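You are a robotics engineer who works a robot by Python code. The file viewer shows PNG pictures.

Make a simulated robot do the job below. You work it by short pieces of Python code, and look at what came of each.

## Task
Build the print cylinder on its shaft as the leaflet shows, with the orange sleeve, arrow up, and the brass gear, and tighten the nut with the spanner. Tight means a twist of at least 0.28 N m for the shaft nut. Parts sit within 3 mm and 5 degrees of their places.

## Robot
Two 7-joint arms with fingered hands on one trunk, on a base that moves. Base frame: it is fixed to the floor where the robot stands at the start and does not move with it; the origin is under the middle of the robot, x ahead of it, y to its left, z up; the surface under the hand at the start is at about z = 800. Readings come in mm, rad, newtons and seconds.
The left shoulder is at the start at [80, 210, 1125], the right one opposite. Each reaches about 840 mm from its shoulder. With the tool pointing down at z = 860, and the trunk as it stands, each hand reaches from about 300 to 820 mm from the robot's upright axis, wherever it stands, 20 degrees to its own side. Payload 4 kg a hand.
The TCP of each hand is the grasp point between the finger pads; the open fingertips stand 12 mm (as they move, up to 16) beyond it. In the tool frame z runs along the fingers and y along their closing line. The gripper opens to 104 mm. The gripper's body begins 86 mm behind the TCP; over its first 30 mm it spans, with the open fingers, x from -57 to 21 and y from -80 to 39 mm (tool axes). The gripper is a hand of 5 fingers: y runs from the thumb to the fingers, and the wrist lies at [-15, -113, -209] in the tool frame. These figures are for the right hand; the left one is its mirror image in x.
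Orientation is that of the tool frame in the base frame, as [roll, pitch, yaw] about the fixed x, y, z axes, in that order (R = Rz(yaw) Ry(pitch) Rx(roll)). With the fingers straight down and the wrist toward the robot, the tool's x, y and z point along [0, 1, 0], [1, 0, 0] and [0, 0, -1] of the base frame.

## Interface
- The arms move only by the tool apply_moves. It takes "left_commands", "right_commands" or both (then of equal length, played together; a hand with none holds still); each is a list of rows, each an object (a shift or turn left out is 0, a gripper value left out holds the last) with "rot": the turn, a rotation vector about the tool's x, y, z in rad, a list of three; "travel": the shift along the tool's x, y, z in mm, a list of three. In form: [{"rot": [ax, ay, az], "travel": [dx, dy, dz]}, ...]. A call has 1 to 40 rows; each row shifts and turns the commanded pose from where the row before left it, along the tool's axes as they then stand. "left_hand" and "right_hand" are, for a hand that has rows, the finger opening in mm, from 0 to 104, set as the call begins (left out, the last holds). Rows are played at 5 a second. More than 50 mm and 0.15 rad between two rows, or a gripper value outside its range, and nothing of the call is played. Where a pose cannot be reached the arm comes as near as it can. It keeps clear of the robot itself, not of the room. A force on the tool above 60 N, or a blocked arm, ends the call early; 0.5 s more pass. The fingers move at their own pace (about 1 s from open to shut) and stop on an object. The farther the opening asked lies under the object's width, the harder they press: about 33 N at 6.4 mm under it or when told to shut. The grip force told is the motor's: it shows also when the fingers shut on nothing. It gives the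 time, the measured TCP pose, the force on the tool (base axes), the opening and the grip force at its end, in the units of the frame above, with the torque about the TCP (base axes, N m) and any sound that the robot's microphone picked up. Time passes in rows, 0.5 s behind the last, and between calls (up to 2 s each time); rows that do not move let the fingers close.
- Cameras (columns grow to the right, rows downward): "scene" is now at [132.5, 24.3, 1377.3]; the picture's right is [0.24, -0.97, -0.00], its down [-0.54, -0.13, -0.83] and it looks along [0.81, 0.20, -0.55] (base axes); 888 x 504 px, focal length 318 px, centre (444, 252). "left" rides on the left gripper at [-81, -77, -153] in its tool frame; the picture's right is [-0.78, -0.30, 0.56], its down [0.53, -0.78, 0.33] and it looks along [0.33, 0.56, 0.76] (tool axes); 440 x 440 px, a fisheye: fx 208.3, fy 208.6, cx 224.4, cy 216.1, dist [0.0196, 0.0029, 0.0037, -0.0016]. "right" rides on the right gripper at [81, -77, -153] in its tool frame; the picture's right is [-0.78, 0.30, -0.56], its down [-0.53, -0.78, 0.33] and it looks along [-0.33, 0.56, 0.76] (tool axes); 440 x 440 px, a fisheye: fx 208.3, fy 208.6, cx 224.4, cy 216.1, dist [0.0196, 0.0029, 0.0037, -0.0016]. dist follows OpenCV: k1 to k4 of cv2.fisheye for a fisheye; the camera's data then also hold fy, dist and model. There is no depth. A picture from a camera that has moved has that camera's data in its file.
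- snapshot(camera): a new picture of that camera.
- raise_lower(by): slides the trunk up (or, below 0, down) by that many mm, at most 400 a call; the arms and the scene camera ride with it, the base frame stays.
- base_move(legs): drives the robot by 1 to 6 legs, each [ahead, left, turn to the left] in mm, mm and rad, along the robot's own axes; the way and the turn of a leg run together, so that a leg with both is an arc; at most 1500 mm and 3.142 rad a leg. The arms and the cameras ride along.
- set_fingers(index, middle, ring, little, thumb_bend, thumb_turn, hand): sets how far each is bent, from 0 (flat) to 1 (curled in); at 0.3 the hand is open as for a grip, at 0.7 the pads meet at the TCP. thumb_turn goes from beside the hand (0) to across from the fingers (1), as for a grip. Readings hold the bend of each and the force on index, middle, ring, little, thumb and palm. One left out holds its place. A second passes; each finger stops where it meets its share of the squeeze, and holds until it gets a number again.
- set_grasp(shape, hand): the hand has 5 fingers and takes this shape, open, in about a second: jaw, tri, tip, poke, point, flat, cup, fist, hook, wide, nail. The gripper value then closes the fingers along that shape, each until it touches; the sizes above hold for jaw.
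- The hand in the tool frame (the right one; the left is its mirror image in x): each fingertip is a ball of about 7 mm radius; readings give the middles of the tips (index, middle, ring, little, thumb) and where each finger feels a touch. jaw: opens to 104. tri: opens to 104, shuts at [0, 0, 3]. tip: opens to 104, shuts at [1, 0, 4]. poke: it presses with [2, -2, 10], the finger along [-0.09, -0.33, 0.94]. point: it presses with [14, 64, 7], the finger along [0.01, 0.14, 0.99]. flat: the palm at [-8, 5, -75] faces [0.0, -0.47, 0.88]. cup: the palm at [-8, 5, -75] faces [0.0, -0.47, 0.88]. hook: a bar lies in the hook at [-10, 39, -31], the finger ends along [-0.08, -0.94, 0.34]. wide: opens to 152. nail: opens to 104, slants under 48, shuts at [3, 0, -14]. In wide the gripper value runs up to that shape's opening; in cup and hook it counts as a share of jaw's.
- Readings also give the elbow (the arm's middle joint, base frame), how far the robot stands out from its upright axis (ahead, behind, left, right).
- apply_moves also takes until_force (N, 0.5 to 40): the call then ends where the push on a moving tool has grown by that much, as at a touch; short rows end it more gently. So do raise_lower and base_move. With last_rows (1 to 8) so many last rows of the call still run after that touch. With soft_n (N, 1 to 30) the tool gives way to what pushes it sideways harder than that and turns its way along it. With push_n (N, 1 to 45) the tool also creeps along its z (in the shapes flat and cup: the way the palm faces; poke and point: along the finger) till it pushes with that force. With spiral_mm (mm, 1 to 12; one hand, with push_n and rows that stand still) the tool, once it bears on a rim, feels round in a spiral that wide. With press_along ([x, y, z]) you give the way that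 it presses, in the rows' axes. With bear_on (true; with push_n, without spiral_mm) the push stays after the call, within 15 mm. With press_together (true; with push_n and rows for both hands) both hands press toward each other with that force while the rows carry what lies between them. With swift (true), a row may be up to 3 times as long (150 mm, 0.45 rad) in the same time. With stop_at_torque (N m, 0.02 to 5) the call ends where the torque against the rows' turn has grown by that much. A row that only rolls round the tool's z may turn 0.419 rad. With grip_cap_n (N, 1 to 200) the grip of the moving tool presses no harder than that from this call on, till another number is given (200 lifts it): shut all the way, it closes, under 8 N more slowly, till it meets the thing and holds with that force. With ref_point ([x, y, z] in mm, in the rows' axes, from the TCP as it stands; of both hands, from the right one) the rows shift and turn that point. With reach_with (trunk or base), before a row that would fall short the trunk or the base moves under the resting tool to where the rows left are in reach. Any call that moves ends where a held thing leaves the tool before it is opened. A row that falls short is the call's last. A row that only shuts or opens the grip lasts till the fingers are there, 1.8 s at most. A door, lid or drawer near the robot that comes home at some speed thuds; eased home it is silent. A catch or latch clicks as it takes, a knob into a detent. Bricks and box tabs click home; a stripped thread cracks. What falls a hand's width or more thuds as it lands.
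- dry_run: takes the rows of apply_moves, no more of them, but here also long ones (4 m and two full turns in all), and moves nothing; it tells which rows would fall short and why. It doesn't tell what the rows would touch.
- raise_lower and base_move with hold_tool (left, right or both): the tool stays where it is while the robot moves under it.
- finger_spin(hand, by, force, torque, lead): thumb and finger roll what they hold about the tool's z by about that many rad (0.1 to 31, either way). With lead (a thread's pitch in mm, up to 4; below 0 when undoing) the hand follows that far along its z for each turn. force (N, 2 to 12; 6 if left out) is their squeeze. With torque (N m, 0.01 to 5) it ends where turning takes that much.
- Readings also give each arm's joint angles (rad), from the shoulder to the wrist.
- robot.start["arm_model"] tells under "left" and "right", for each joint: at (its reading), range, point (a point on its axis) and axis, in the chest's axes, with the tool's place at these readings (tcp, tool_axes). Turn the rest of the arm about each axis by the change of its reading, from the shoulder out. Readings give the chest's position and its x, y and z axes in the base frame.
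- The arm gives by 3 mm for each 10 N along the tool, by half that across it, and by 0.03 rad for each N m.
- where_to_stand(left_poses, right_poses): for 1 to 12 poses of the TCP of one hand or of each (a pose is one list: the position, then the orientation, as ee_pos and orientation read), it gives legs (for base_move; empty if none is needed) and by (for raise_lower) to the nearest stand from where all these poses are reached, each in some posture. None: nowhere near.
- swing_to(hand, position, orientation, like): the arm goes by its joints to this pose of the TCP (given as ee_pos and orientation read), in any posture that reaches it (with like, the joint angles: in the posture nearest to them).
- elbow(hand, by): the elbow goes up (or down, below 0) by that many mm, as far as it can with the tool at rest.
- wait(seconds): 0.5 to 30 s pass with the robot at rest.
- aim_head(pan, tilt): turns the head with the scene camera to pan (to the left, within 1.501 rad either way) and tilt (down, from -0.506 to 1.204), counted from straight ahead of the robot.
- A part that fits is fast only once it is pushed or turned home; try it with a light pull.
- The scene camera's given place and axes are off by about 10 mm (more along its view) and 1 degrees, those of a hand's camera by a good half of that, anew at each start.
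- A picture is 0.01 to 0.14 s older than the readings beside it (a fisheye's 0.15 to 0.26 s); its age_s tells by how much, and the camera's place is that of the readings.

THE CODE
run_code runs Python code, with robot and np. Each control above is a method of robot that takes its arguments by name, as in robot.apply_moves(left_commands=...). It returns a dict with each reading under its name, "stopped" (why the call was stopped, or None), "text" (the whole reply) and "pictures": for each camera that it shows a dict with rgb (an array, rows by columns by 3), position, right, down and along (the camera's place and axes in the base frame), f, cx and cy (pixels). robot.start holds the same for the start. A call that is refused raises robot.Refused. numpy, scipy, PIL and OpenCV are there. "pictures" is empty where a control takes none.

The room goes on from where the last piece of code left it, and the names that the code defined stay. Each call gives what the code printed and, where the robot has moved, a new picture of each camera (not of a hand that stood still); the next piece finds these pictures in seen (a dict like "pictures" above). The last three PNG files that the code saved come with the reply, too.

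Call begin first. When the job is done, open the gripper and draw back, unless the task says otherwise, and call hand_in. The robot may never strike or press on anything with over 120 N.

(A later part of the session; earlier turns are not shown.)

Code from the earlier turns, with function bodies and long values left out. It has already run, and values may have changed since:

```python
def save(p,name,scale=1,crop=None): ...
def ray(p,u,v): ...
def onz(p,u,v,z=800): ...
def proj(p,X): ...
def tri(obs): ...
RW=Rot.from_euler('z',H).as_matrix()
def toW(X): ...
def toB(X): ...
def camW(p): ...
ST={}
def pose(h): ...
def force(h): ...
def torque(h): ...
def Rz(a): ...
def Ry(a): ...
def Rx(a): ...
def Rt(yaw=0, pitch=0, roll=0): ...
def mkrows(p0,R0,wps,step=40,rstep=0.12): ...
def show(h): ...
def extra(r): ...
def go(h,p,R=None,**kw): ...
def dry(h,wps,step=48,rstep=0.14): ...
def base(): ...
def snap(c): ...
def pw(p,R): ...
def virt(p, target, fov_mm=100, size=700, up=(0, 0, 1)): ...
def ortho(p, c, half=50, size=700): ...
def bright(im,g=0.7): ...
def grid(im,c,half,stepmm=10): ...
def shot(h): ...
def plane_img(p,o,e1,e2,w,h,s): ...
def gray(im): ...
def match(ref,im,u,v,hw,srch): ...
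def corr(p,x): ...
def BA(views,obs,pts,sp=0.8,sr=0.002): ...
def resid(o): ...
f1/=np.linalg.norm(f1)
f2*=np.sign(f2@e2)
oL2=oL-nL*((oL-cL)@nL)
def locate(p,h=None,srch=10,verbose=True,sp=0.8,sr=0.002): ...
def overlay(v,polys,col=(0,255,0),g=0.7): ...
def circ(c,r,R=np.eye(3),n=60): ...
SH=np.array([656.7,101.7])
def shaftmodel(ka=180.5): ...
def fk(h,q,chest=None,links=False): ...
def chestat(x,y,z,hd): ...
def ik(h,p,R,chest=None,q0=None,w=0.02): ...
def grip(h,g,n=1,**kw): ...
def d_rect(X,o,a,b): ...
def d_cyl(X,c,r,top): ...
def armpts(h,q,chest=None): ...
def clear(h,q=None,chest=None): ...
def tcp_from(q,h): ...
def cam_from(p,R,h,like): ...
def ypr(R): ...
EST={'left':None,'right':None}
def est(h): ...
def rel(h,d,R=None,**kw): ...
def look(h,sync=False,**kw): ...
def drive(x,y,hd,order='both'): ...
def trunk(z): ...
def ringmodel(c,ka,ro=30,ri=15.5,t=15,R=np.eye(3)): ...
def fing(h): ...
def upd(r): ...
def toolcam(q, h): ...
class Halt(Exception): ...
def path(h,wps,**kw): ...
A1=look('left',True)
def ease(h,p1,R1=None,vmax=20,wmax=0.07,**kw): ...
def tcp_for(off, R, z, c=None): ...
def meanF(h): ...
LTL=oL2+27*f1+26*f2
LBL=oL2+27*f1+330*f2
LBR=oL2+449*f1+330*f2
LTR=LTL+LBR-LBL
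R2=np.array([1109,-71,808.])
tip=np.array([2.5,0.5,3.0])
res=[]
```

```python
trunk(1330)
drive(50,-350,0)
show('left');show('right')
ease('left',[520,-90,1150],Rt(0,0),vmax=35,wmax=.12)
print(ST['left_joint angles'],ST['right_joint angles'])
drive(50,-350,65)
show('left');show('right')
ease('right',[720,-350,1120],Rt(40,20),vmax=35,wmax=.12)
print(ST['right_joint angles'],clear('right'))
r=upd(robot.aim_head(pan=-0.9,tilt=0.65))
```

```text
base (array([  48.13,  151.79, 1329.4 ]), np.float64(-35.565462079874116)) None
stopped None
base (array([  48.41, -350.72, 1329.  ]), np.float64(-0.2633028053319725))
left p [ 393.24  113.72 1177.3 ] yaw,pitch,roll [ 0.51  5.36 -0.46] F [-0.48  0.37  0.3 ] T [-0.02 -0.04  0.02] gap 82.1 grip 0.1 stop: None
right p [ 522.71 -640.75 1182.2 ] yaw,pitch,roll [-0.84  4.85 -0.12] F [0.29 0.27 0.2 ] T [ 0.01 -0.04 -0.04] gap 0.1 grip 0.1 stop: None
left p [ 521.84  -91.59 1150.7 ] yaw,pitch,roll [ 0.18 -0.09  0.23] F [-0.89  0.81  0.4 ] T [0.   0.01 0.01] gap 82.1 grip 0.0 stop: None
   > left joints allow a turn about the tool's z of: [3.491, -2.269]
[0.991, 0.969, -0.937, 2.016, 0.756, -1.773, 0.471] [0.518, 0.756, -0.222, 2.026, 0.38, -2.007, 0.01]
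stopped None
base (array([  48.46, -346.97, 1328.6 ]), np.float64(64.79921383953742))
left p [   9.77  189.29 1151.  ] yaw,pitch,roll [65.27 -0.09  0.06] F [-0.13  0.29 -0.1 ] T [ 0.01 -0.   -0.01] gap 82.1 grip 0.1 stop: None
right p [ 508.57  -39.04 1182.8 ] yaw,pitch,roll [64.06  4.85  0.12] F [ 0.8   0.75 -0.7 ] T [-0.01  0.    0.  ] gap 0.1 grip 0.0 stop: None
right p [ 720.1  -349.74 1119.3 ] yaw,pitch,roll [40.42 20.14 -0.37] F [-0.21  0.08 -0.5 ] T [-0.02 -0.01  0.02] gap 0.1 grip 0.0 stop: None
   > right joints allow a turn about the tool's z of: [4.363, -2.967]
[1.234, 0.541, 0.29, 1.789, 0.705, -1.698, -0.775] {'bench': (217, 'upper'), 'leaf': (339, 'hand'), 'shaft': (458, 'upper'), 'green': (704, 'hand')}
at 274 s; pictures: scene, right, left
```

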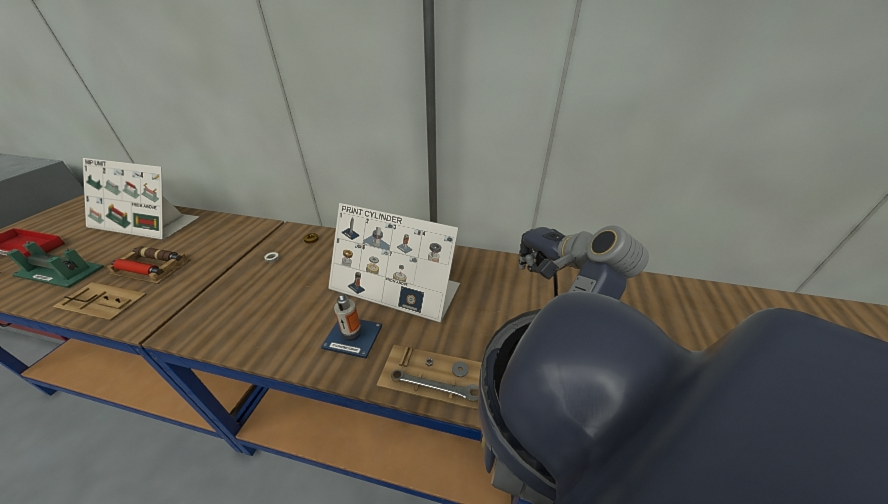

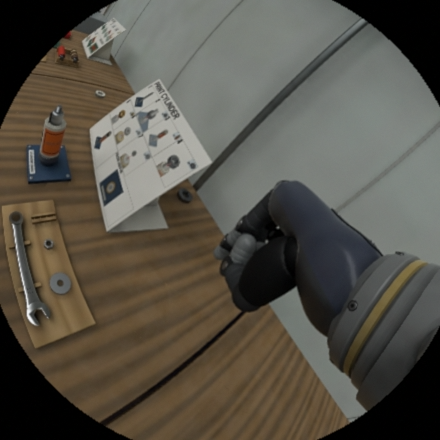

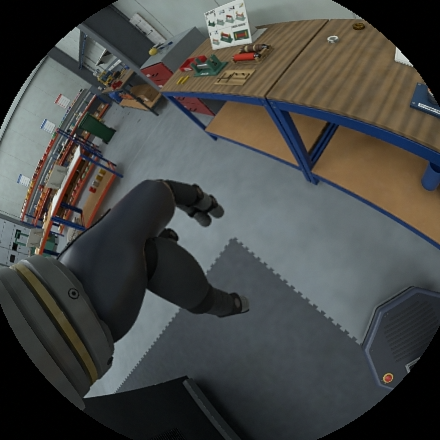

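```python
E0=look('right')
drive(197,-350,64.8)
show('right')
ease('right',[1000,-290,1130],Rt(40,30),vmax=30)
print(ST['right_joint angles'],clear('right'))
trunk(1130)
show('right'); print(ST['right_joint angles'],clear('right'))
E1=look('right')
save(grid(bright(ortho(E1,[1109,-71,815],70,800),0.6),[1109,-71],70),'a.png')
```

```text
locate n 23 med 0.05 d [-0.18 -0.12 -0.56 -0.02 -0.02  0.04]
  true tcp [ 720.5  -350.4  1119.13] [40.42 20.06 -0.29] | est [ 720. -350. 1120.] [40. 20.  0.]
stopped None
base (array([ 194.87, -350.23, 1329.7 ]), np.float64(64.78112284610351))
right p [ 866.99 -353.37 1119.5 ] yaw,pitch,roll [40.41 19.92 -0.18] F [-0.4   0.86  0.5 ] T [-0.01  0.02  0.01] gap 0.1 grip 0.1 stop: None
right p [ 999.44 -287.7  1130.8 ] yaw,pitch,roll [40.18 29.88 -0.13] F [ 0.5   0.06 -0.5 ] T [-0.04 -0.03 -0.01] gap 0.1 grip 0.1 stop: None
   > right joints allow a turn about the tool's z of: [3.491, -1.745]
[1.108, 0.756, 0.265, 1.33, 0.705, -1.292, -0.86] {'bench': (239, 'upper'), 'leaf': (204, 'hand'), 'shaft': (392, 'upper'), 'green': (556, 'hand')}
base (array([ 193.59, -350.47, 1130.1 ]), np.float64(64.78645063341831)) None
right p [ 998.41 -288.94  932.5 ] yaw,pitch,roll [40.19 29.88 -0.26] F [-0.37 -0.48  0.3 ] T [-0.05  0.01 -0.01] gap 0.1 grip 0.0 stop: None
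[1.11, 0.754, 0.26, 1.332, 0.709, -1.288, -0.86] {'bench': (40, 'upper'), 'leaf': (149, 'cam'), 'shaft': (378, 'upper'), 'green': (476, 'hand')}
locate: too few 2
  true tcp [ 998.74 -289.17  931.46] [40.18 29.88 -0.23] | est [ 998.41 -288.94  932.5 ] [40.19 29.88 -0.26]
at 281 s; pictures: scene, right, left, a.png
```

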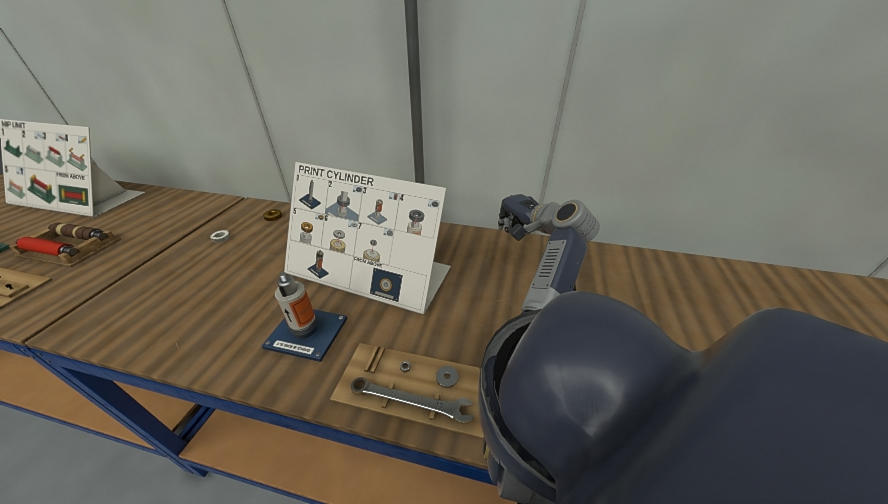

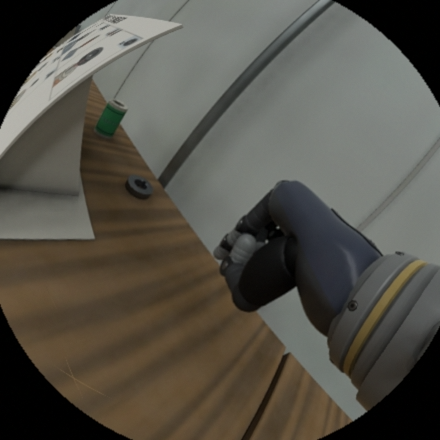

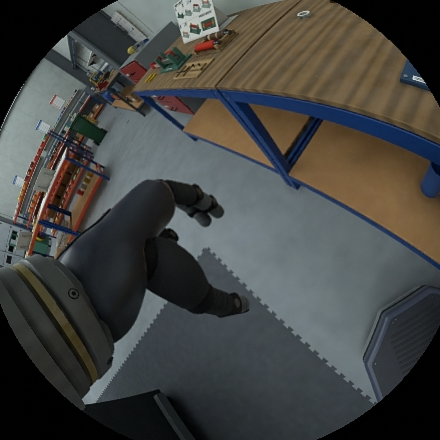

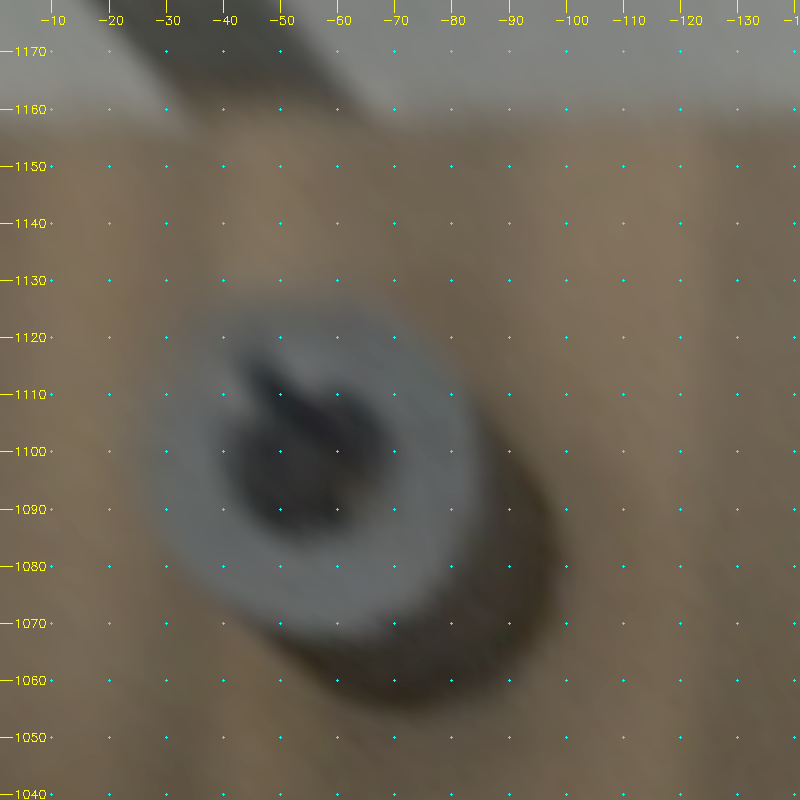

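```python
print('foot corner',onz(E1,94,238,802),onz(E0,167,228,802),'gusset foot',onz(E1,80,195,802),onz(E1,10,185,802))
print('left foot corner',onz(A1,256,157,802))
_clear=clear
def clear(h,q=None,chest=None):
    c=_clear(h,q,chest); X,r,nm=armpts(h,ST[h+'_joint angles'] if q is None else q,chest)
    d=np.linalg.norm(X-np.clip(X,[530,-335,0],[680,-30,828]),axis=1)-r; c['tray']=(int(d.min()),nm[int(d.argmin())])
    # gusset: triangle behind the leaflet
    G0=np.array([790,-25,802.]);G1=np.array([960,-47,802.]);G2=np.array([885,-37,980.])
    T=np.array([G0+a*(G1-G0)+b*(G2-G0) for a in np.linspace(0,1,12) for b in np.linspace(0,1,12) if a+b<=1.001])
    d=np.linalg.norm(X[:,None]-T[None],axis=2).min(1)-r; c['gus']=(int(d.min()),nm[int(d.argmin())])
    return c
for yaw,pit in((42,31),(48,32),(45,36)):
    R=Rt(yaw,pit); q=np.array(ST['right_joint angles'])
    for X in ([1060,-180,880],[1098,-55,850],[1098,-55,809],[1085,-130,809],[1060,-220,809]):
        q,e=ik('right',np.array(X)-R@tip,R,None,q); print(yaw,pit,X,round(e,1),q.round(2),{k:v for k,v in clear('right',q).items() if v[0]<100})
```

```text
foot corner [ 960.48 -162.93  802.  ] [ 957.03 -162.9   802.  ] gusset foot [965.   -78.19 802.  ] [853.09 -59.02 802.  ]
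left foot corner [1012.13  251.06  802.  ]
42 31 [1060, -180, 880] 0.0 [ 0.95  0.87  0.23  0.93  0.71 -0.94 -0.96] {'bench': (63, 'upper'), 'leaf': (47, 'cam'), 'tray': (35, 'upper')}
42 31 [1098, -55, 850] 0.0 [ 0.8   1.14  0.24  0.33  0.76 -0.53 -1.1 ] {'bench': (89, 'hand'), 'leaf': (28, 'fore'), 'gus': (36, 'cam')}
42 31 [1098, -55, 809] 0.0 [ 0.82  1.19  0.38  0.09  0.93 -0.44 -1.45] {'bench': (48, 'hand'), 'leaf': (34, 'fore'), 'gus': (28, 'cam')}
42 31 [1085, -130, 809] 0.0 [ 0.87  0.97  0.34  0.52  0.8  -0.68 -1.24] {'bench': (48, 'hand'), 'leaf': (60, 'cam'), 'tray': (58, 'upper')}
42 31 [1060, -220, 809] 0.0 [ 0.99  0.82  0.35  0.78  0.81 -0.91 -1.24] {'bench': (48, 'hand'), 'tray': (26, 'upper')}
48 32 [1060, -180, 880] 0.0 [ 0.98  0.92  0.25  0.83  0.81 -1.01 -1.11] {'bench': (75, 'upper'), 'leaf': (65, 'cam'), 'tray': (47, 'upper')}
48 32 [1098, -55, 850] 0.0 [ 0.85  1.24  0.33  0.13  0.91 -0.59 -1.4 ] {'bench': (87, 'hand'), 'leaf': (44, 'fore'), 'gus': (53, 'cam')}
48 32 [1098, -55, 809] 8.1 [ 0.85  1.21  0.41  0.05  0.98 -0.53 -1.59] {'bench': (48, 'hand'), 'leaf': (47, 'fore'), 'gus': (42, 'cam')}
48 32 [1085, -130, 809] 0.0 [ 0.93  1.05  0.37  0.37  0.9  -0.76 -1.44] {'bench': (46, 'hand'), 'leaf': (70, 'cam'), 'tray': (77, 'upper')}
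48 32 [1060, -220, 809] 0.0 [ 1.04  0.89  0.37  0.66  0.88 -0.99 -1.39] {'bench': (46, 'hand'), 'tray': (40, 'upper')}
45 36 [1060, -180, 880] 0.0 [ 0.96  0.86  0.28  0.89  0.85 -0.94 -1.13] {'bench': (60, 'upper'), 'leaf': (62, 'cam'), 'tray': (32, 'upper')}
45 36 [1098, -55, 850] 0.0 [ 0.81  1.13  0.34  0.29  0.96 -0.56 -1.4 ] {'bench': (80, 'hand'), 'leaf': (42, 'fore'), 'tray': (98, 'upper'), 'gus': (44, 'cam')}
45 36 [1098, -55, 809] 2.1 [ 0.85  1.18  0.48  0.05  1.11 -0.5  -1.75] {'bench': (40, 'hand'), 'leaf': (48, 'fore'), 'gus': (38, 'cam')}
45 36 [1085, -130, 809] 0.0 [ 0.89  0.97  0.41  0.46  0.97 -0.72 -1.49] {'bench': (39, 'hand'), 'leaf': (68, 'cam'), 'tray': (59, 'upper')}
45 36 [1060, -220, 809] 0.0 [ 1.01  0.83  0.41  0.72  0.95 -0.94 -1.43] {'bench': (39, 'hand'), 'tray': (27, 'upper')}
at 281 s; pictures: none, as the robot has not moved
```

```python
G0=np.array([790,-50,802.]);G1=np.array([966,-75,802.]);G2=np.array([888,-64,1000.])
GT=np.array([G0+a*(G1-G0)+b*(G2-G0) for a in np.linspace(0,1,14) for b in np.linspace(0,1,14) if a+b<=1.001])
def clear(h,q=None,chest=None):
    c=_clear(h,q,chest); X,r,nm=armpts(h,ST[h+'_joint angles'] if q is None else q,chest)
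    d=np.linalg.norm(X-np.clip(X,[530,-335,0],[680,-30,828]),axis=1)-r; c['tray']=(int(d.min()),nm[int(d.argmin())])
    d=np.linalg.norm(X[:,None]-GT[None],axis=2).min(1)-r; c['gus']=(int(d.min()),nm[int(d.argmin())])
    return c
def near(c,t=100): return {k:v for k,v in c.items() if v[0]<t}
save(overlay(E1,[[G0,G1,G2,G0],[LTL,LTR,LBR,LBL]]),'a.png',2)
res=[]
c0,C0=toW(ST['chest position']),RW.T@np.array(ST['chest axes']).T
for cz in (1060,1095):
  ch=(np.array([c0[0],c0[1],cz]),C0)
  for yaw in (25,32,39,46):
    for pit in (25,32):
      for ro in (10,20,30):
        R=Rt(yaw,pit,ro); q,e=ik('right',np.array([1095,-57,809])-R@tip,R,ch,[0.85,1.1,0.3,0.4,0.8,-0.6,-1.2])
        if e<1 and q[3]>0.2:
            c=clear('right',q,ch); res.append((min(c['leaf'][0],c['gus'][0]),cz,yaw,pit,ro,q.round(2),near(c)))
res.sort(key=lambda x:-x[0])
for x in res[:10]: print(x)
```

```text
(32, 1060, 32, 32, 20, array([ 0.85,  1.21,  0.37,  0.24,  0.87, -0.67, -1.07]), {'bench': (34, 'hand'), 'leaf': (66, 'fore'), 'tray': (50, 'upper'), 'gus': (32, 'cam')})
(22, 1060, 25, 25, 20, array([ 0.81,  1.18,  0.27,  0.36,  0.59, -0.64, -0.62]), {'bench': (44, 'hand'), 'leaf': (45, 'fore'), 'tray': (42, 'upper'), 'gus': (22, 'cam')})
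(22, 1095, 25, 25, 20, array([ 0.82,  1.19,  0.29,  0.23,  0.71, -0.55, -0.78]), {'bench': (44, 'hand'), 'leaf': (44, 'fore'), 'tray': (79, 'upper'), 'gus': (22, 'cam')})
(21, 1060, 39, 32, 10, array([ 0.83,  1.19,  0.31,  0.31,  0.81, -0.66, -1.08]), {'bench': (42, 'hand'), 'leaf': (57, 'fore'), 'tray': (44, 'upper'), 'gus': (21, 'cam')})
(13, 1060, 25, 32, 20, array([ 0.78,  1.09,  0.34,  0.46,  0.73, -0.59, -0.82]), {'bench': (34, 'hand'), 'leaf': (50, 'fore'), 'tray': (19, 'upper'), 'gus': (13, 'cam')})
(13, 1095, 25, 32, 20, array([ 0.8 ,  1.1 ,  0.38,  0.33,  0.86, -0.53, -1.02]), {'bench': (34, 'hand'), 'leaf': (49, 'fore'), 'tray': (56, 'upper'), 'gus': (13, 'cam')})
(9, 1060, 32, 25, 10, array([ 0.79,  1.19,  0.22,  0.38,  0.51, -0.64, -0.65]), {'bench': (52, 'hand'), 'leaf': (33, 'fore'), 'tray': (44, 'upper'), 'gus': (9, 'cam')})
(9, 1095, 32, 25, 10, array([ 0.8 ,  1.19,  0.23,  0.26,  0.61, -0.55, -0.78]), {'bench': (52, 'hand'), 'leaf': (32, 'fore'), 'tray': (79, 'upper'), 'gus': (9, 'cam')})
(2, 1060, 32, 32, 10, array([ 0.77,  1.09,  0.3 ,  0.49,  0.64, -0.59, -0.83]), {'bench': (42, 'hand'), 'leaf': (40, 'fore'), 'tray': (19, 'upper'), 'gus': (2, 'cam')})
(2, 1095, 32, 32, 10, array([ 0.78,  1.09,  0.32,  0.38,  0.76, -0.52, -1.  ]), {'bench': (42, 'hand'), 'leaf': (39, 'fore'), 'tray': (53, 'upper'), 'gus': (2, 'cam')})
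at 281 s; pictures: a.png
```

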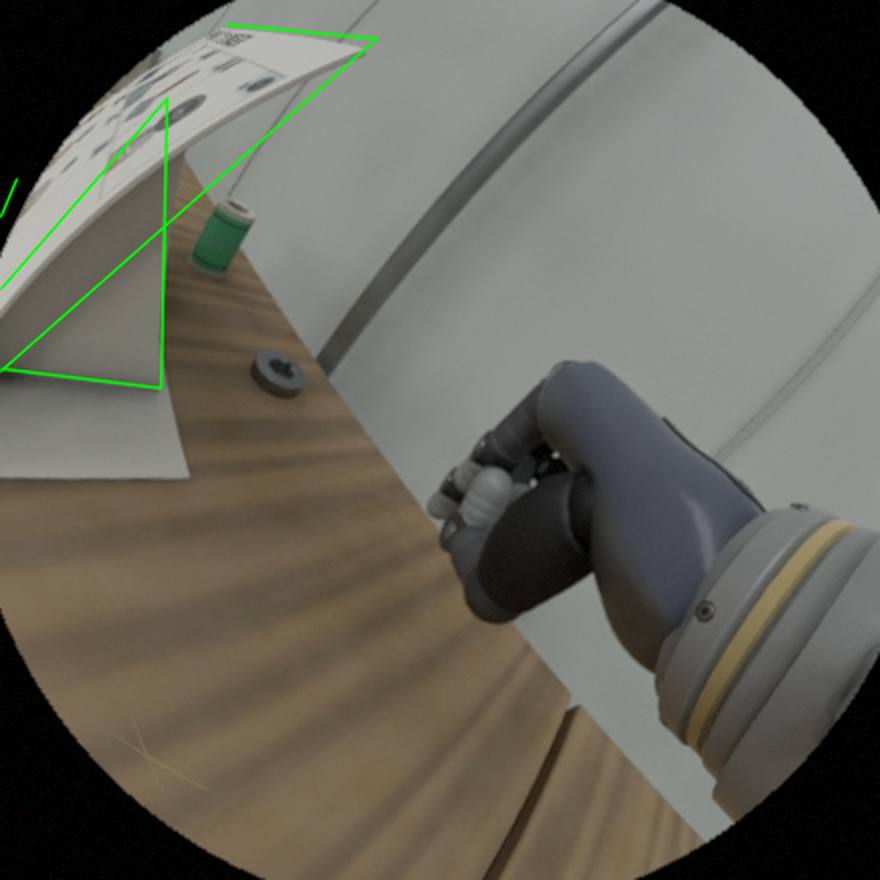

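```python
res=[]
tipL=tip*[-1,1,1]
for hd in (-55,-70):
 for by in (-330,-400,-470):
  for cz in (1070,1120):
   ch=chestat(197,by,cz,hd)
   for yaw,pit,ro in((25,30,0),(35,30,0),(30,36,0),(25,30,10),(15,30,15)):
        R=Rt(yaw,pit,ro); q,e=ik('left',np.array([1095,-57,809])-R@tipL,R,ch,[1.4,1.1,0.0,0.5,0.,-0.6,0])
        if e<1 and q[3]>0.2:
            c=clear('left',q,ch); res.append((min(c['leaf'][0],c['gus'][0]),'L',hd,by,cz,yaw,pit,ro,q.round(2),near(c)))
for hd in (70,80):
 for by in (-260,-310):
  for cz in (1070,1110):
   ch=chestat(199,by,cz,hd)
   for yaw,pit,ro in((35,32,20),(42,32,20),(32,30,28),(50,34,10)):
        R=Rt(yaw,pit,ro); q,e=ik('right',np.array([1095,-57,809])-R@tip,R,ch,[1.05,1.1,0.3,0.4,0.8,-0.6,-1.2])
        if e<1 and q[3]>0.2:
            c=clear('right',q,ch); res.append((min(c['leaf'][0],c['gus'][0]),'R',hd,by,cz,yaw,pit,ro,q.round(2),near(c)))
res.sort(key=lambda x:-x[0])
for k in 'LR':
    for x in [y for y in res if y[1]==k][:8]: print(x)
```

```text
(-3, 'L', -70, -400, 1070, 25, 30, 10, array([ 1.66,  1.06,  0.02,  0.54, -0.31, -0.44,  0.15]), {'bench': (49, 'upper'), 'leaf': (-3, 'fore'), 'tray': (21, 'upper'), 'gus': (23, 'wrist')})
(-4, 'L', -55, -470, 1070, 25, 30, 10, array([ 1.43,  1.13, -0.05,  0.4 , -0.3 , -0.38,  0.2 ]), {'bench': (51, 'hand'), 'leaf': (-4, 'fore'), 'tray': (39, 'upper'), 'gus': (23, 'wrist')})
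(-4, 'L', -70, -400, 1070, 35, 30, 0, array([ 1.65,  1.06,  0.07,  0.54, -0.37, -0.45,  0.33]), {'bench': (49, 'upper'), 'leaf': (-4, 'fore'), 'tray': (21, 'upper'), 'gus': (20, 'hand')})
(-5, 'L', -55, -470, 1070, 35, 30, 0, array([ 1.43,  1.13, -0.01,  0.4 , -0.36, -0.4 ,  0.39]), {'bench': (49, 'hand'), 'leaf': (-5, 'fore'), 'tray': (39, 'upper'), 'gus': (20, 'hand')})
(-6, 'L', -70, -400, 1120, 25, 30, 10, array([ 1.67,  1.06,  0.02,  0.38, -0.48, -0.29,  0.33]), {'bench': (51, 'hand'), 'leaf': (-6, 'fore'), 'tray': (70, 'upper'), 'gus': (23, 'wrist')})
(-7, 'L', -70, -330, 1070, 35, 30, 0, array([ 1.52,  0.94,  0.09,  0.76, -0.5 , -0.58,  0.46]), {'bench': (19, 'upper'), 'leaf': (-7, 'fore'), 'tray': (-8, 'upper'), 'gus': (20, 'hand')})
(-7, 'L', -70, -330, 1070, 25, 30, 10, array([ 1.53,  0.94,  0.04,  0.76, -0.46, -0.57,  0.3 ]), {'bench': (19, 'upper'), 'leaf': (-7, 'fore'), 'tray': (-8, 'upper'), 'gus': (23, 'wrist')})
(-7, 'L', -70, -400, 1120, 35, 30, 0, array([ 1.66,  1.06,  0.06,  0.38, -0.53, -0.3 ,  0.52]), {'bench': (49, 'hand'), 'leaf': (-7, 'fore'), 'tray': (70, 'upper'), 'gus': (20, 'hand')})
(40, 'R', 70, -260, 1070, 35, 32, 20, array([ 1.13,  1.12,  0.37,  0.37,  0.91, -0.94, -1.14]), {'bench': (34, 'hand'), 'leaf': (45, 'fore'), 'tray': (37, 'upper'), 'gus': (40, 'cam')})
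(40, 'R', 70, -310, 1070, 35, 32, 20, array([ 1.05,  1.15,  0.37,  0.32,  0.91, -0.84, -1.13]), {'bench': (34, 'hand'), 'leaf': (58, 'fore'), 'tray': (43, 'upper'), 'gus': (40, 'cam')})
(40, 'R', 80, -310, 1070, 35, 32, 20, array([ 1.29,  1.15,  0.39,  0.32,  0.9 , -0.91, -1.16]), {'bench': (34, 'hand'), 'leaf': (49, 'fore'), 'tray': (44, 'upper'), 'gus': (40, 'cam')})
(36, 'R', 80, -260, 1070, 35, 32, 20, array([ 1.37,  1.15,  0.39,  0.32,  0.9 , -1.  , -1.19]), {'bench': (34, 'hand'), 'leaf': (36, 'fore'), 'tray': (44, 'upper'), 'gus': (40, 'cam')})
at 281 s; pictures: none, as the robot has not moved
```

```python
drive(197,-310,64.8)
RK=Rt(34,32,20)
def chk(h,wps,cz=None):
    c0,C0=toW(ST['chest position']),RW.T@np.array(ST['chest axes']).T
    ch=(np.array([c0[0],c0[1],cz or c0[2]]),C0); q=np.array(ST[h+'_joint angles'])
    for p,R in wps:
        q,e=ik(h,np.array(p,float),R,ch,q); print(np.round(p),round(e,1),q.round(2),near(clear(h,q,ch)))
T=lambda X,R=RK: (np.array(X,float)-R@tip,R)
chk('right',[T([1110,-160,905])])
chk('right',[T([1110,-160,840]),T([1105,-100,835]),T([1095,-57,835]),T([1095,-57,809]),T([1105,-110,809]),T([1110,-170,809])],1065)
```

```text
stopped None
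base (array([ 194.75, -311.1 , 1132.2 ]), np.float64(64.78112284610351))
[1111. -164.  906.] 0.0 [ 1.11  1.24  0.39  0.25  0.87 -0.96 -1.15] {'leaf': (75, 'cam')}
[1111. -164.  841.] 0.0 [ 1.11  1.24  0.39  0.26  0.87 -0.96 -1.14] {'bench': (65, 'hand'), 'tray': (66, 'upper')}
[1106. -104.  836.] 0.0 [ 1.    1.22  0.38  0.29  0.86 -0.87 -1.09] {'bench': (60, 'hand'), 'leaf': (74, 'cam'), 'tray': (58, 'upper'), 'gus': (85, 'cam')}
[1096.  -61.  836.] 0.0 [ 0.91  1.18  0.36  0.36  0.83 -0.82 -1.01] {'bench': (60, 'hand'), 'leaf': (59, 'fore'), 'tray': (48, 'upper'), 'gus': (43, 'cam')}
[1096.  -61.  810.] 0.0 [ 0.92  1.18  0.4   0.27  0.88 -0.78 -1.12] {'bench': (34, 'hand'), 'leaf': (62, 'fore'), 'tray': (48, 'upper'), 'gus': (38, 'cam')}
[1106. -114.  810.] 0.0 [ 1.03  1.22  0.41  0.2   0.9  -0.85 -1.2 ] {'bench': (34, 'hand'), 'leaf': (89, 'cam'), 'tray': (59, 'upper'), 'gus': (90, 'cam')}
[1111. -174.  810.] 0.0 [ 1.15  1.27  0.42  0.1   0.91 -0.92 -1.28] {'bench': (34, 'hand'), 'tray': (73, 'upper')}
at 283 s; pictures: scene, right, left
```

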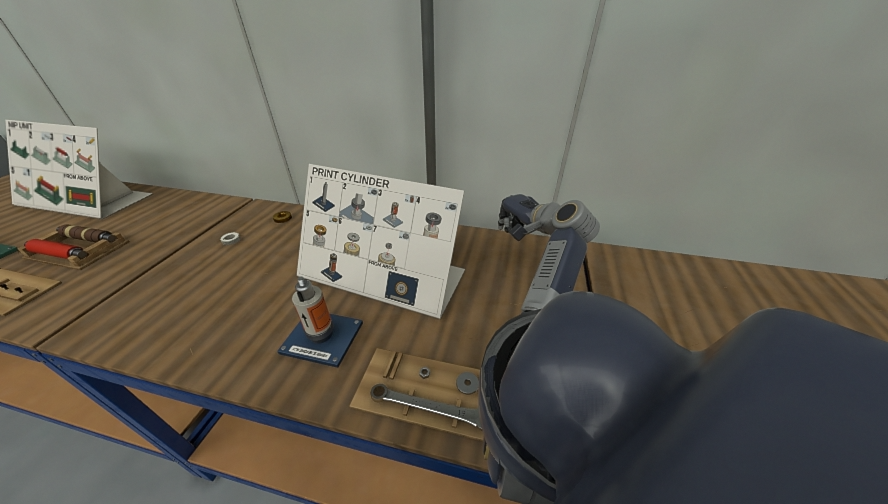

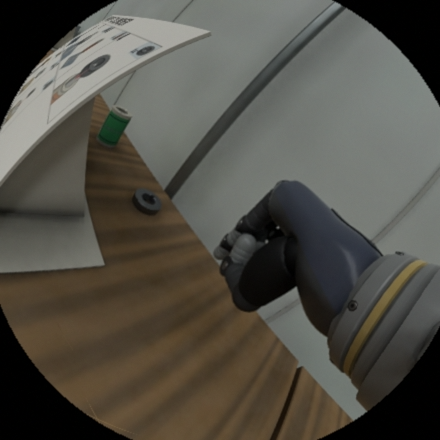

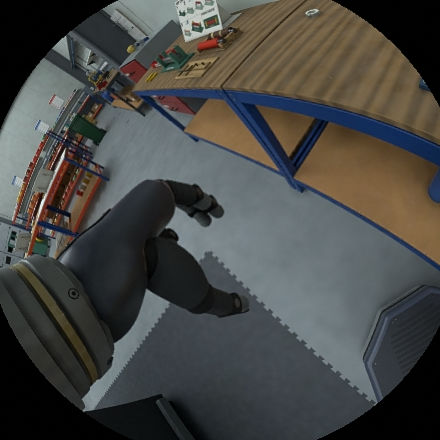

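```python
def st(h): print('  q',ST[h+'_joint angles'],near(clear(h)),'chest z',ST['chest position'][2])
ease('right',*T([1100,-170,915]),vmax=20); st('right')
trunk(1065); show('right'); st('right')
E2=look('right')
save(grid(bright(ortho(E2,[1098,-55,815],50,800),0.6),[1098,-55],50),'a.png')
```

```text
right p [1098.92 -172.61  915.  ] yaw,pitch,roll [34.11 32.07 20.2 ] F [-0.28  0.15 -1.  ] T [-0.02 -0.02  0.04] gap 0.1 grip 0.1 stop: None
   > right joints allow a turn about the tool's z of: [1.92, -0.175]
  q [1.1, 1.15, 0.339, 0.469, 0.878, -1.051, -1.038] {'leaf': (75, 'cam')} chest z 1132.2
base (array([ 196.18, -310.86, 1064.3 ]), np.float64(64.78112284610351)) None
right p [1099.61 -173.06  849.6 ] yaw,pitch,roll [34.17 32.25 20.11] F [-0.14  0.15 -0.2 ] T [ 0.01 -0.01  0.03] gap 0.1 grip 0.1 stop: None
  q [1.103, 1.154, 0.328, 0.469, 0.885, -1.049, -1.035] {'bench': (67, 'upper'), 'leaf': (98, 'cam'), 'tray': (39, 'upper')} chest z 1064.3
locate: too few 0
  true tcp [1098.16 -172.9   849.86] [34.24 32.17 19.9 ] | est [1099.61 -173.06  849.6 ] [34.17 32.25 20.11]
at 287 s; pictures: scene, right, left, a.png
```

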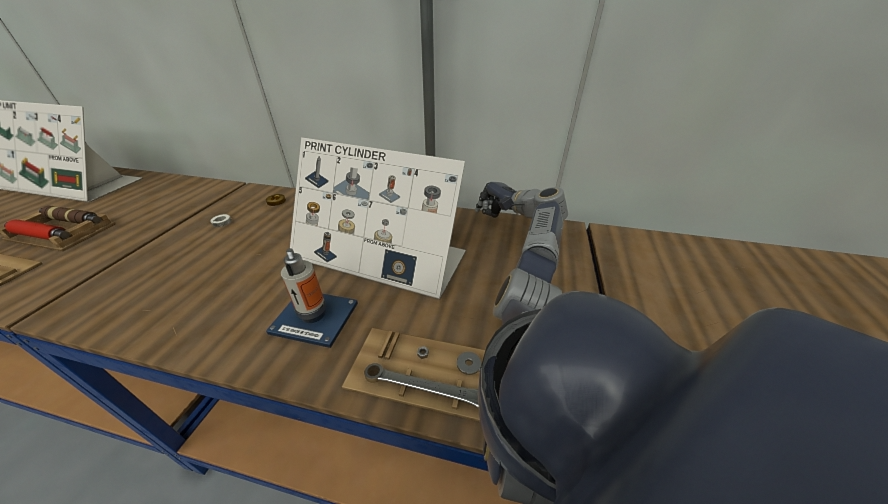

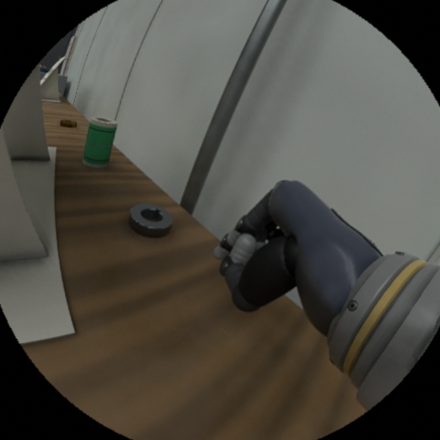

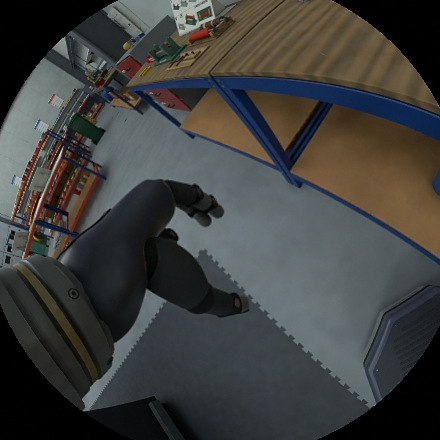

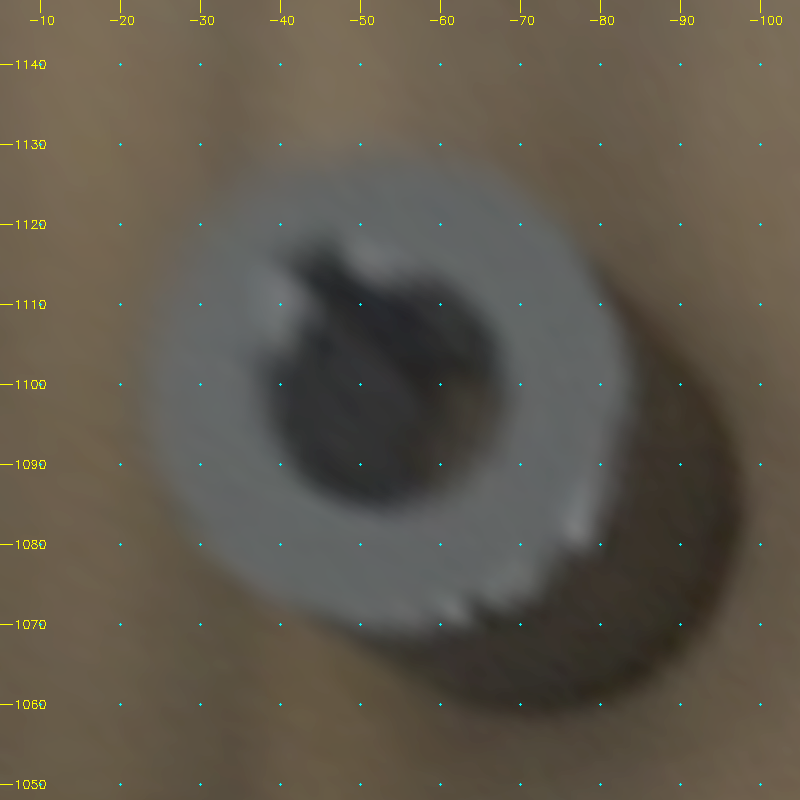

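```python
EST['right']=(np.array([1098.9,-173,849.7]),Rt(34.2,32.2,20))
r=go('right',*T([1098,-54,836]),step=5,until_force=3,tail=2); st('right')
E3=look('right')
p,R=E3['T']; print('tip',p+R@np.array(ST['right_fingertips'][0]))
save(overlay(virt(E3,[1098,-54,820],120,800),ringmodel([1098.5,-54,815.5],28,ro=29)+[[[1098,-54,836]]],g=0.55),'a.png')
```

```text
right p [1098.02  -57.13  836.  ] yaw,pitch,roll [34.1  31.59 20.37] F [-0.23 -0.49 -0.4 ] T [ 0.03  0.01 -0.01] gap 0.1 grip 0.1 stop: None
   > left_mean force: [-0.31, 0.18, 0.44]
   > right_mean force: [0.16, 0.12, 0.1]
   > right joints allow a turn about the tool's z of: [1.571, -0.175]
  q [0.918, 1.187, 0.319, 0.361, 0.864, -0.824, -0.995] {'bench': (62, 'hand'), 'leaf': (60, 'fore'), 'tray': (48, 'upper'), 'gus': (45, 'cam')} chest z 1064.3
locate: too few 0
  true tcp [1098.6   -57.19  836.52] [34.1  31.73 20.27] | est [1098.67  -57.62  837.4 ] [34. 32. 20.]
tip [1098.38  -54.05  834.92]
at 293 s; pictures: scene, right, a.png
```

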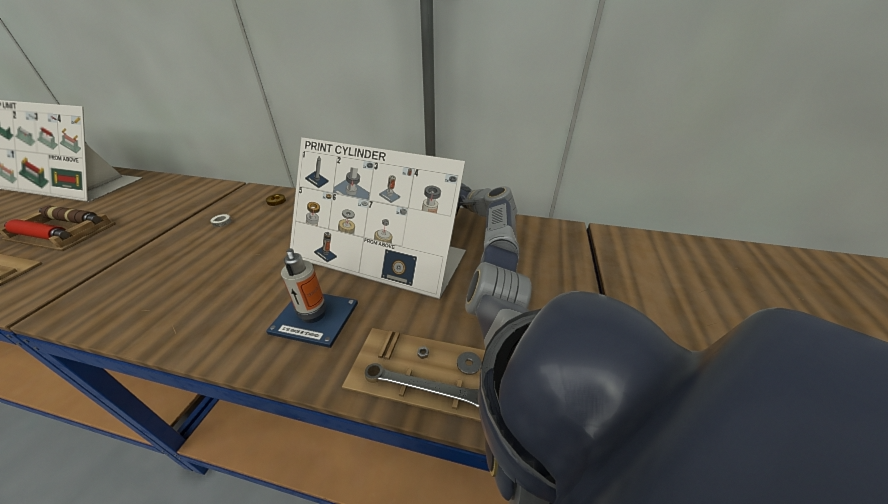

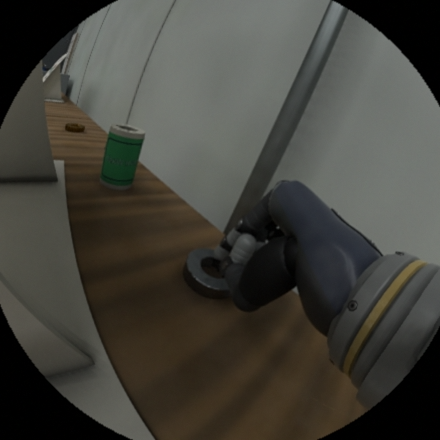

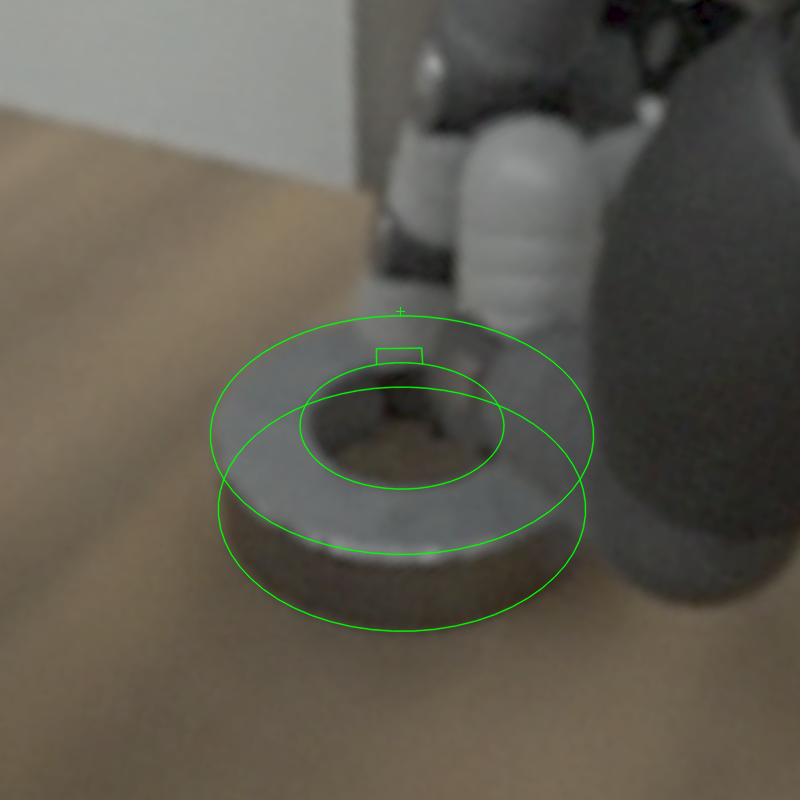

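```python
r=go('right',*T([1097.5,-54.5,809.5]),step=2,until_force=2.5,tail=2); st('right'); fing('right')
E3=look('right')
p,R=E3['T']; print('tip',p+R@np.array(ST['right_fingertips'][0]))
save(overlay(virt(E3,[1098,-54,820],120,800),ringmodel([1098.5,-54,815.5],28,ro=29),g=0.55),'a.png')
```

```text
right p [1098.15  -57.27  811.3 ] yaw,pitch,roll [34.1  31.59 20.37] F [-0.22 -0.35  1.8 ] T [ 0.01 -0.01  0.02] gap 0.1 grip 0.1 stop: None
   > left_mean force: [-0.24, -0.3, -0.01]
   > right_mean force: [-0.38, -0.06, 0.69]
   > right_touch: [-, -, -, -, [1.1, -18.5, -18.8]]
   > right joints allow a turn about the tool's z of: [1.571, 0.0]
  q [0.927, 1.189, 0.353, 0.267, 0.908, -0.784, -1.107] {'bench': (36, 'hand'), 'leaf': (62, 'fore'), 'tray': (48, 'upper'), 'gus': (39, 'cam')} chest z 1064.3
  forces [0.0, 0.0, 0.0, 0.1, 1.2, 0.0] tips [[1.8, 0.5, 3.0], [-9.0, -4.1, -46.4], [5.9, -2.9, -41.2]] touch [None, None, None, None, [1.1, -18.5, -18.8]]
locate: too few 0
  true tcp [1098.12  -56.62  810.27] [34.03 31.6  20.3 ] | est [1098.17  -58.12  810.9 ] [34. 32. 20.]
tip [1097.9   -53.48  808.67]
at 296 s; pictures: scene, right, a.png
```

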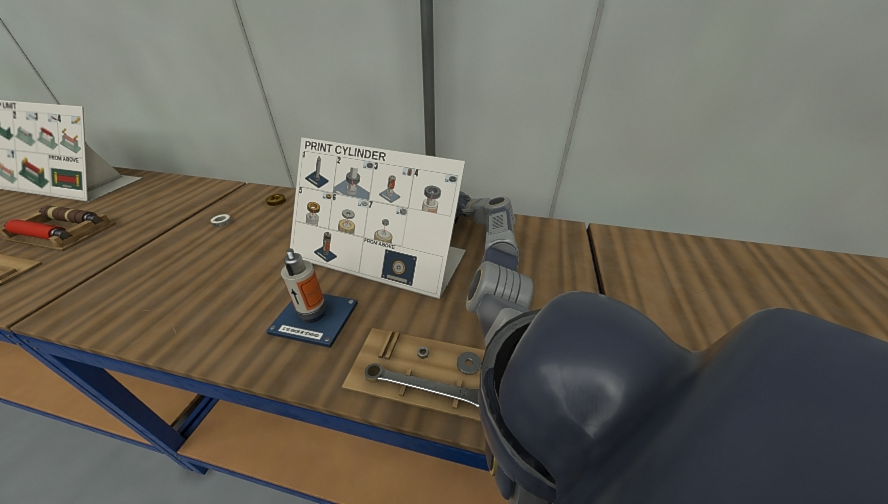

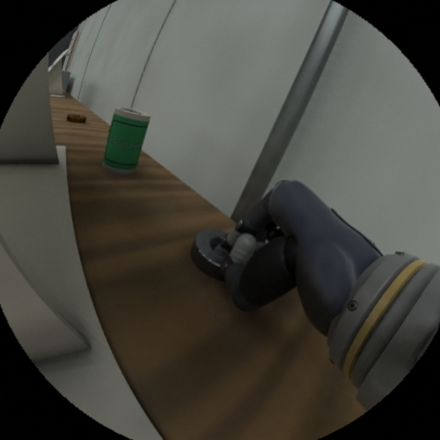

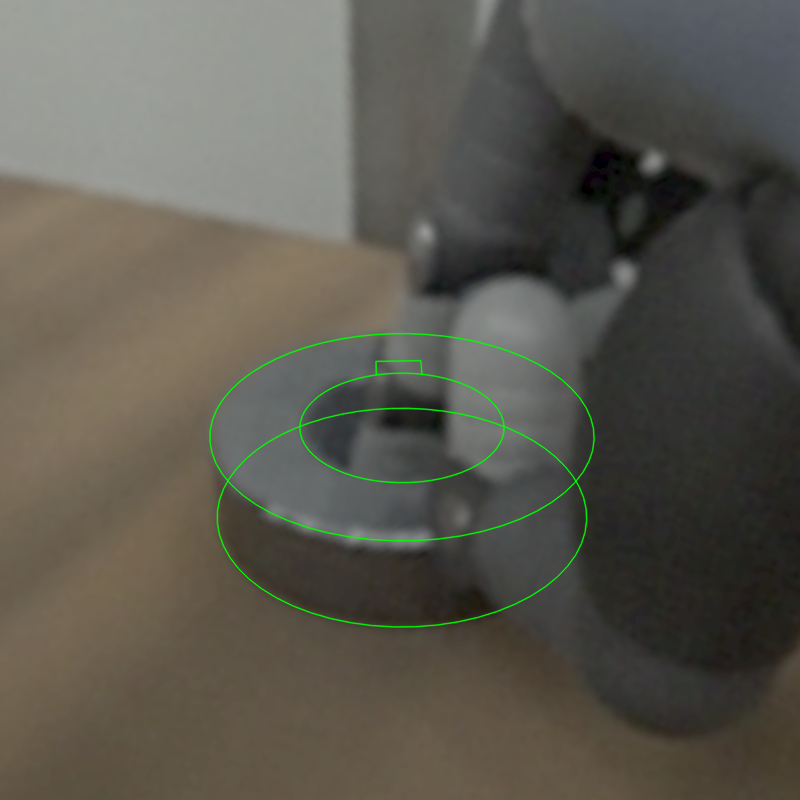

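```python
chk('right',[T([1095,-150,810.5]),T([1075,-230,810.5],Rt(30,28,12))])
r=go('right',*T([1096,-110,810.5]),step=4,until_force=6,tail=1); st('right'); fing('right')
E3=look('right')
r=go('right',*T([1078,-230,810.5],Rt(30,28,12)),step=4,until_force=6,tail=1); st('right'); fing('right')
E4=look('right')
save(np.hstack([bright(virt(E3,[1096,-110,820],120,600)['rgb'],.55),bright(virt(E4,[1078,-230,820],120,600)['rgb'],.55)]),'a.png')
```

```text
[1096. -154.  812.] 0.0 [ 1.07  1.12  0.36  0.39  0.91 -0.97 -1.12] {'bench': (36, 'hand'), 'leaf': (98, 'cam'), 'tray': (31, 'upper')}
[1075. -233.  812.] 0.0 [ 1.1   0.94  0.31  0.82  0.72 -1.06 -0.9 ] {'bench': (13, 'upper'), 'tray': (-14, 'upper')}
right p [1097.26 -112.85  812.2 ] yaw,pitch,roll [34.04 31.59 20.37] F [-0.02  1.77  1.2 ] T [-0.01  0.04  0.01] gap 0.1 grip 0.1 stop: None
   > right_touch: [[-1.5, -1.8, -6.5], -, -, -, -]
   > right joints allow a turn about the tool's z of: [1.745, -0.175]
  q [1.005, 1.138, 0.353, 0.37, 0.901, -0.902, -1.098] {'bench': (36, 'hand'), 'leaf': (81, 'cam'), 'tray': (35, 'upper'), 'gus': (89, 'cam')} chest z 1064.3
  forces [1.1, 0.0, 0.0, 0.1, 0.1, 0.0] tips [[1.8, 0.5, 3.0], [-9.0, -4.1, -46.4], [5.9, -2.9, -41.2]] touch [[-1.5, -1.8, -6.5], None, None, None, None]
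locate: too few 0
  true tcp [1096.66 -112.83  812.52] [34.04 31.73 20.31] | est [1096.67 -113.62  811.9 ] [34. 32. 20.]
right p [1078.77 -232.96  813.4 ] yaw,pitch,roll [30.23 28.07 12.23] F [ 0.45  0.69 -0.4 ] T [0.   0.   0.02] gap 0.1 grip 0.0 stop: None
   > right_touch: [[-2.0, -0.3, -4.1], -, -, -, -]
   > right joints allow a turn about the tool's z of: [2.269, -0.524]
  q [1.115, 0.948, 0.298, 0.801, 0.738, -1.054, -0.909] {'bench': (15, 'upper'), 'tray': (-12, 'upper')} chest z 1064.3
  forces [0.8, 0.1, 0.1, 0.0, 0.0, 0.1] tips [[2.0, 0.8, 3.8], [-9.0, -4.1, -46.4], [5.9, -2.9, -41.2]] touch [[-2.0, -0.3, -4.1], None, None, None, None]
locate: too few 0
  true tcp [1078.   -231.57  812.9 ] [30.17 28.12 12.1 ] | est [1078.17 -233.45  812.4 ] [30. 28. 12.]
at 306 s; pictures: scene, right, a.png
```

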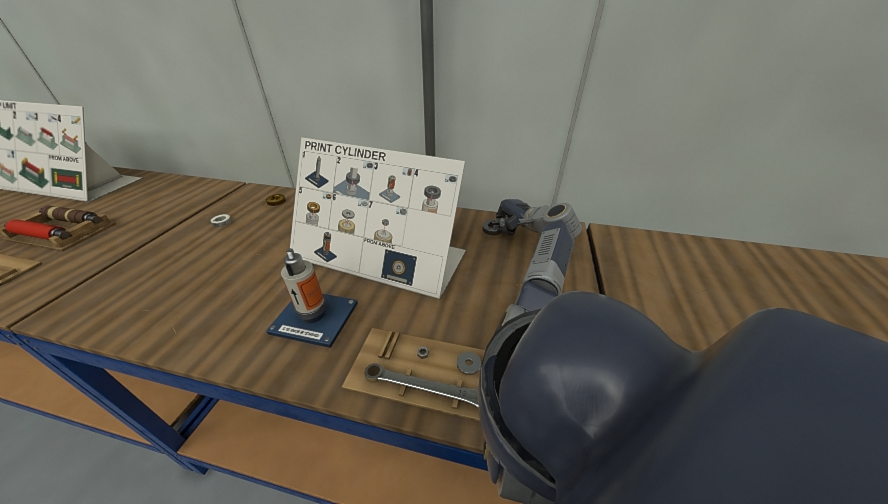

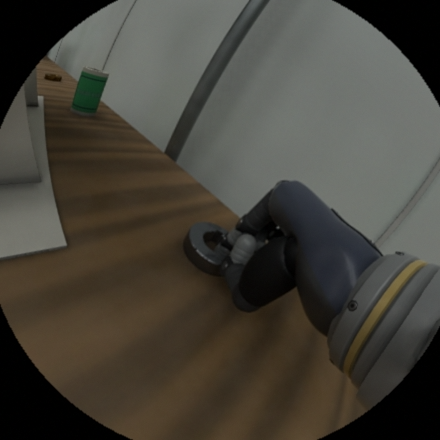

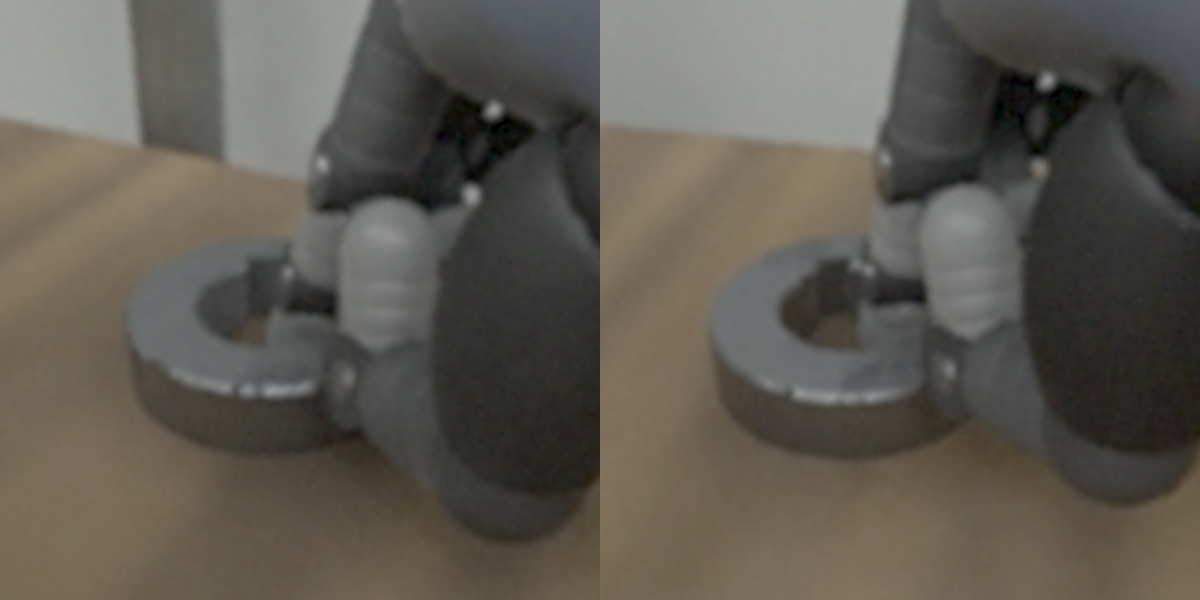

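```python
r=upd(robot.raise_lower(by=110,hold_tool='right')); EST['right']=None; show('right'); extra(r); st('right'); fing('right')
W1=T([1020,-270,810.5],Rt(25,18,5)); W2=T([950,-290,810.5],Rt(20,8,0))
chk('right',[W1,W2]); chk('right',[W1,W2,T([880,-290,810.5],Rt(20,8,0))],1250)
```

```text
right p [1077.69 -231.23  811.7 ] yaw,pitch,roll [30.2  28.07 12.29] F [ 0.18  1.27 -0.6 ] T [-0.   -0.01 -0.03] gap 0.1 grip 0.1 stop: None
   > right_touch: [[-2.1, -0.7, -5.5], -, -, -, -]
  q [1.14, 0.915, 0.358, 0.485, 0.902, -0.871, -1.269] {'bench': (48, 'hand'), 'tray': (90, 'upper')} chest z 1174.1
  forces [0.6, 0.0, 0.1, 0.0, 0.0, 0.0] tips [[2.0, 0.8, 3.8], [-9.0, -4.1, -46.4], [5.9, -2.9, -41.2]] touch [[-2.1, -0.7, -5.5], None, None, None, None]
[1020. -273.  813.] 0.0 [ 1.06  0.67  0.33  1.03  0.51 -0.98 -0.82] {'bench': (66, 'hand'), 'leaf': (91, 'cam'), 'tray': (40, 'upper')}
[ 950. -293.  813.] 0.0 [ 0.98  0.5   0.31  1.38  0.24 -1.17 -0.54] {'bench': (43, 'upper'), 'leaf': (77, 'cam'), 'tray': (15, 'upper')}
[1020. -273.  813.] 0.0 [ 1.08  0.65  0.33  0.8   0.64 -0.8  -1.02] {'bench': (66, 'hand'), 'leaf': (91, 'cam')}
[ 950. -293.  813.] 0.0 [ 0.98  0.44  0.33  1.2   0.29 -0.95 -0.63] {'bench': (79, 'hand'), 'leaf': (77, 'cam'), 'tray': (84, 'upper')}
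[ 880. -293.  813.] 0.0 [ 0.94  0.2   0.32  1.49  0.33 -0.99 -0.58] {'bench': (79, 'hand'), 'tray': (85, 'upper')}
at 308 s; pictures: scene, left
```

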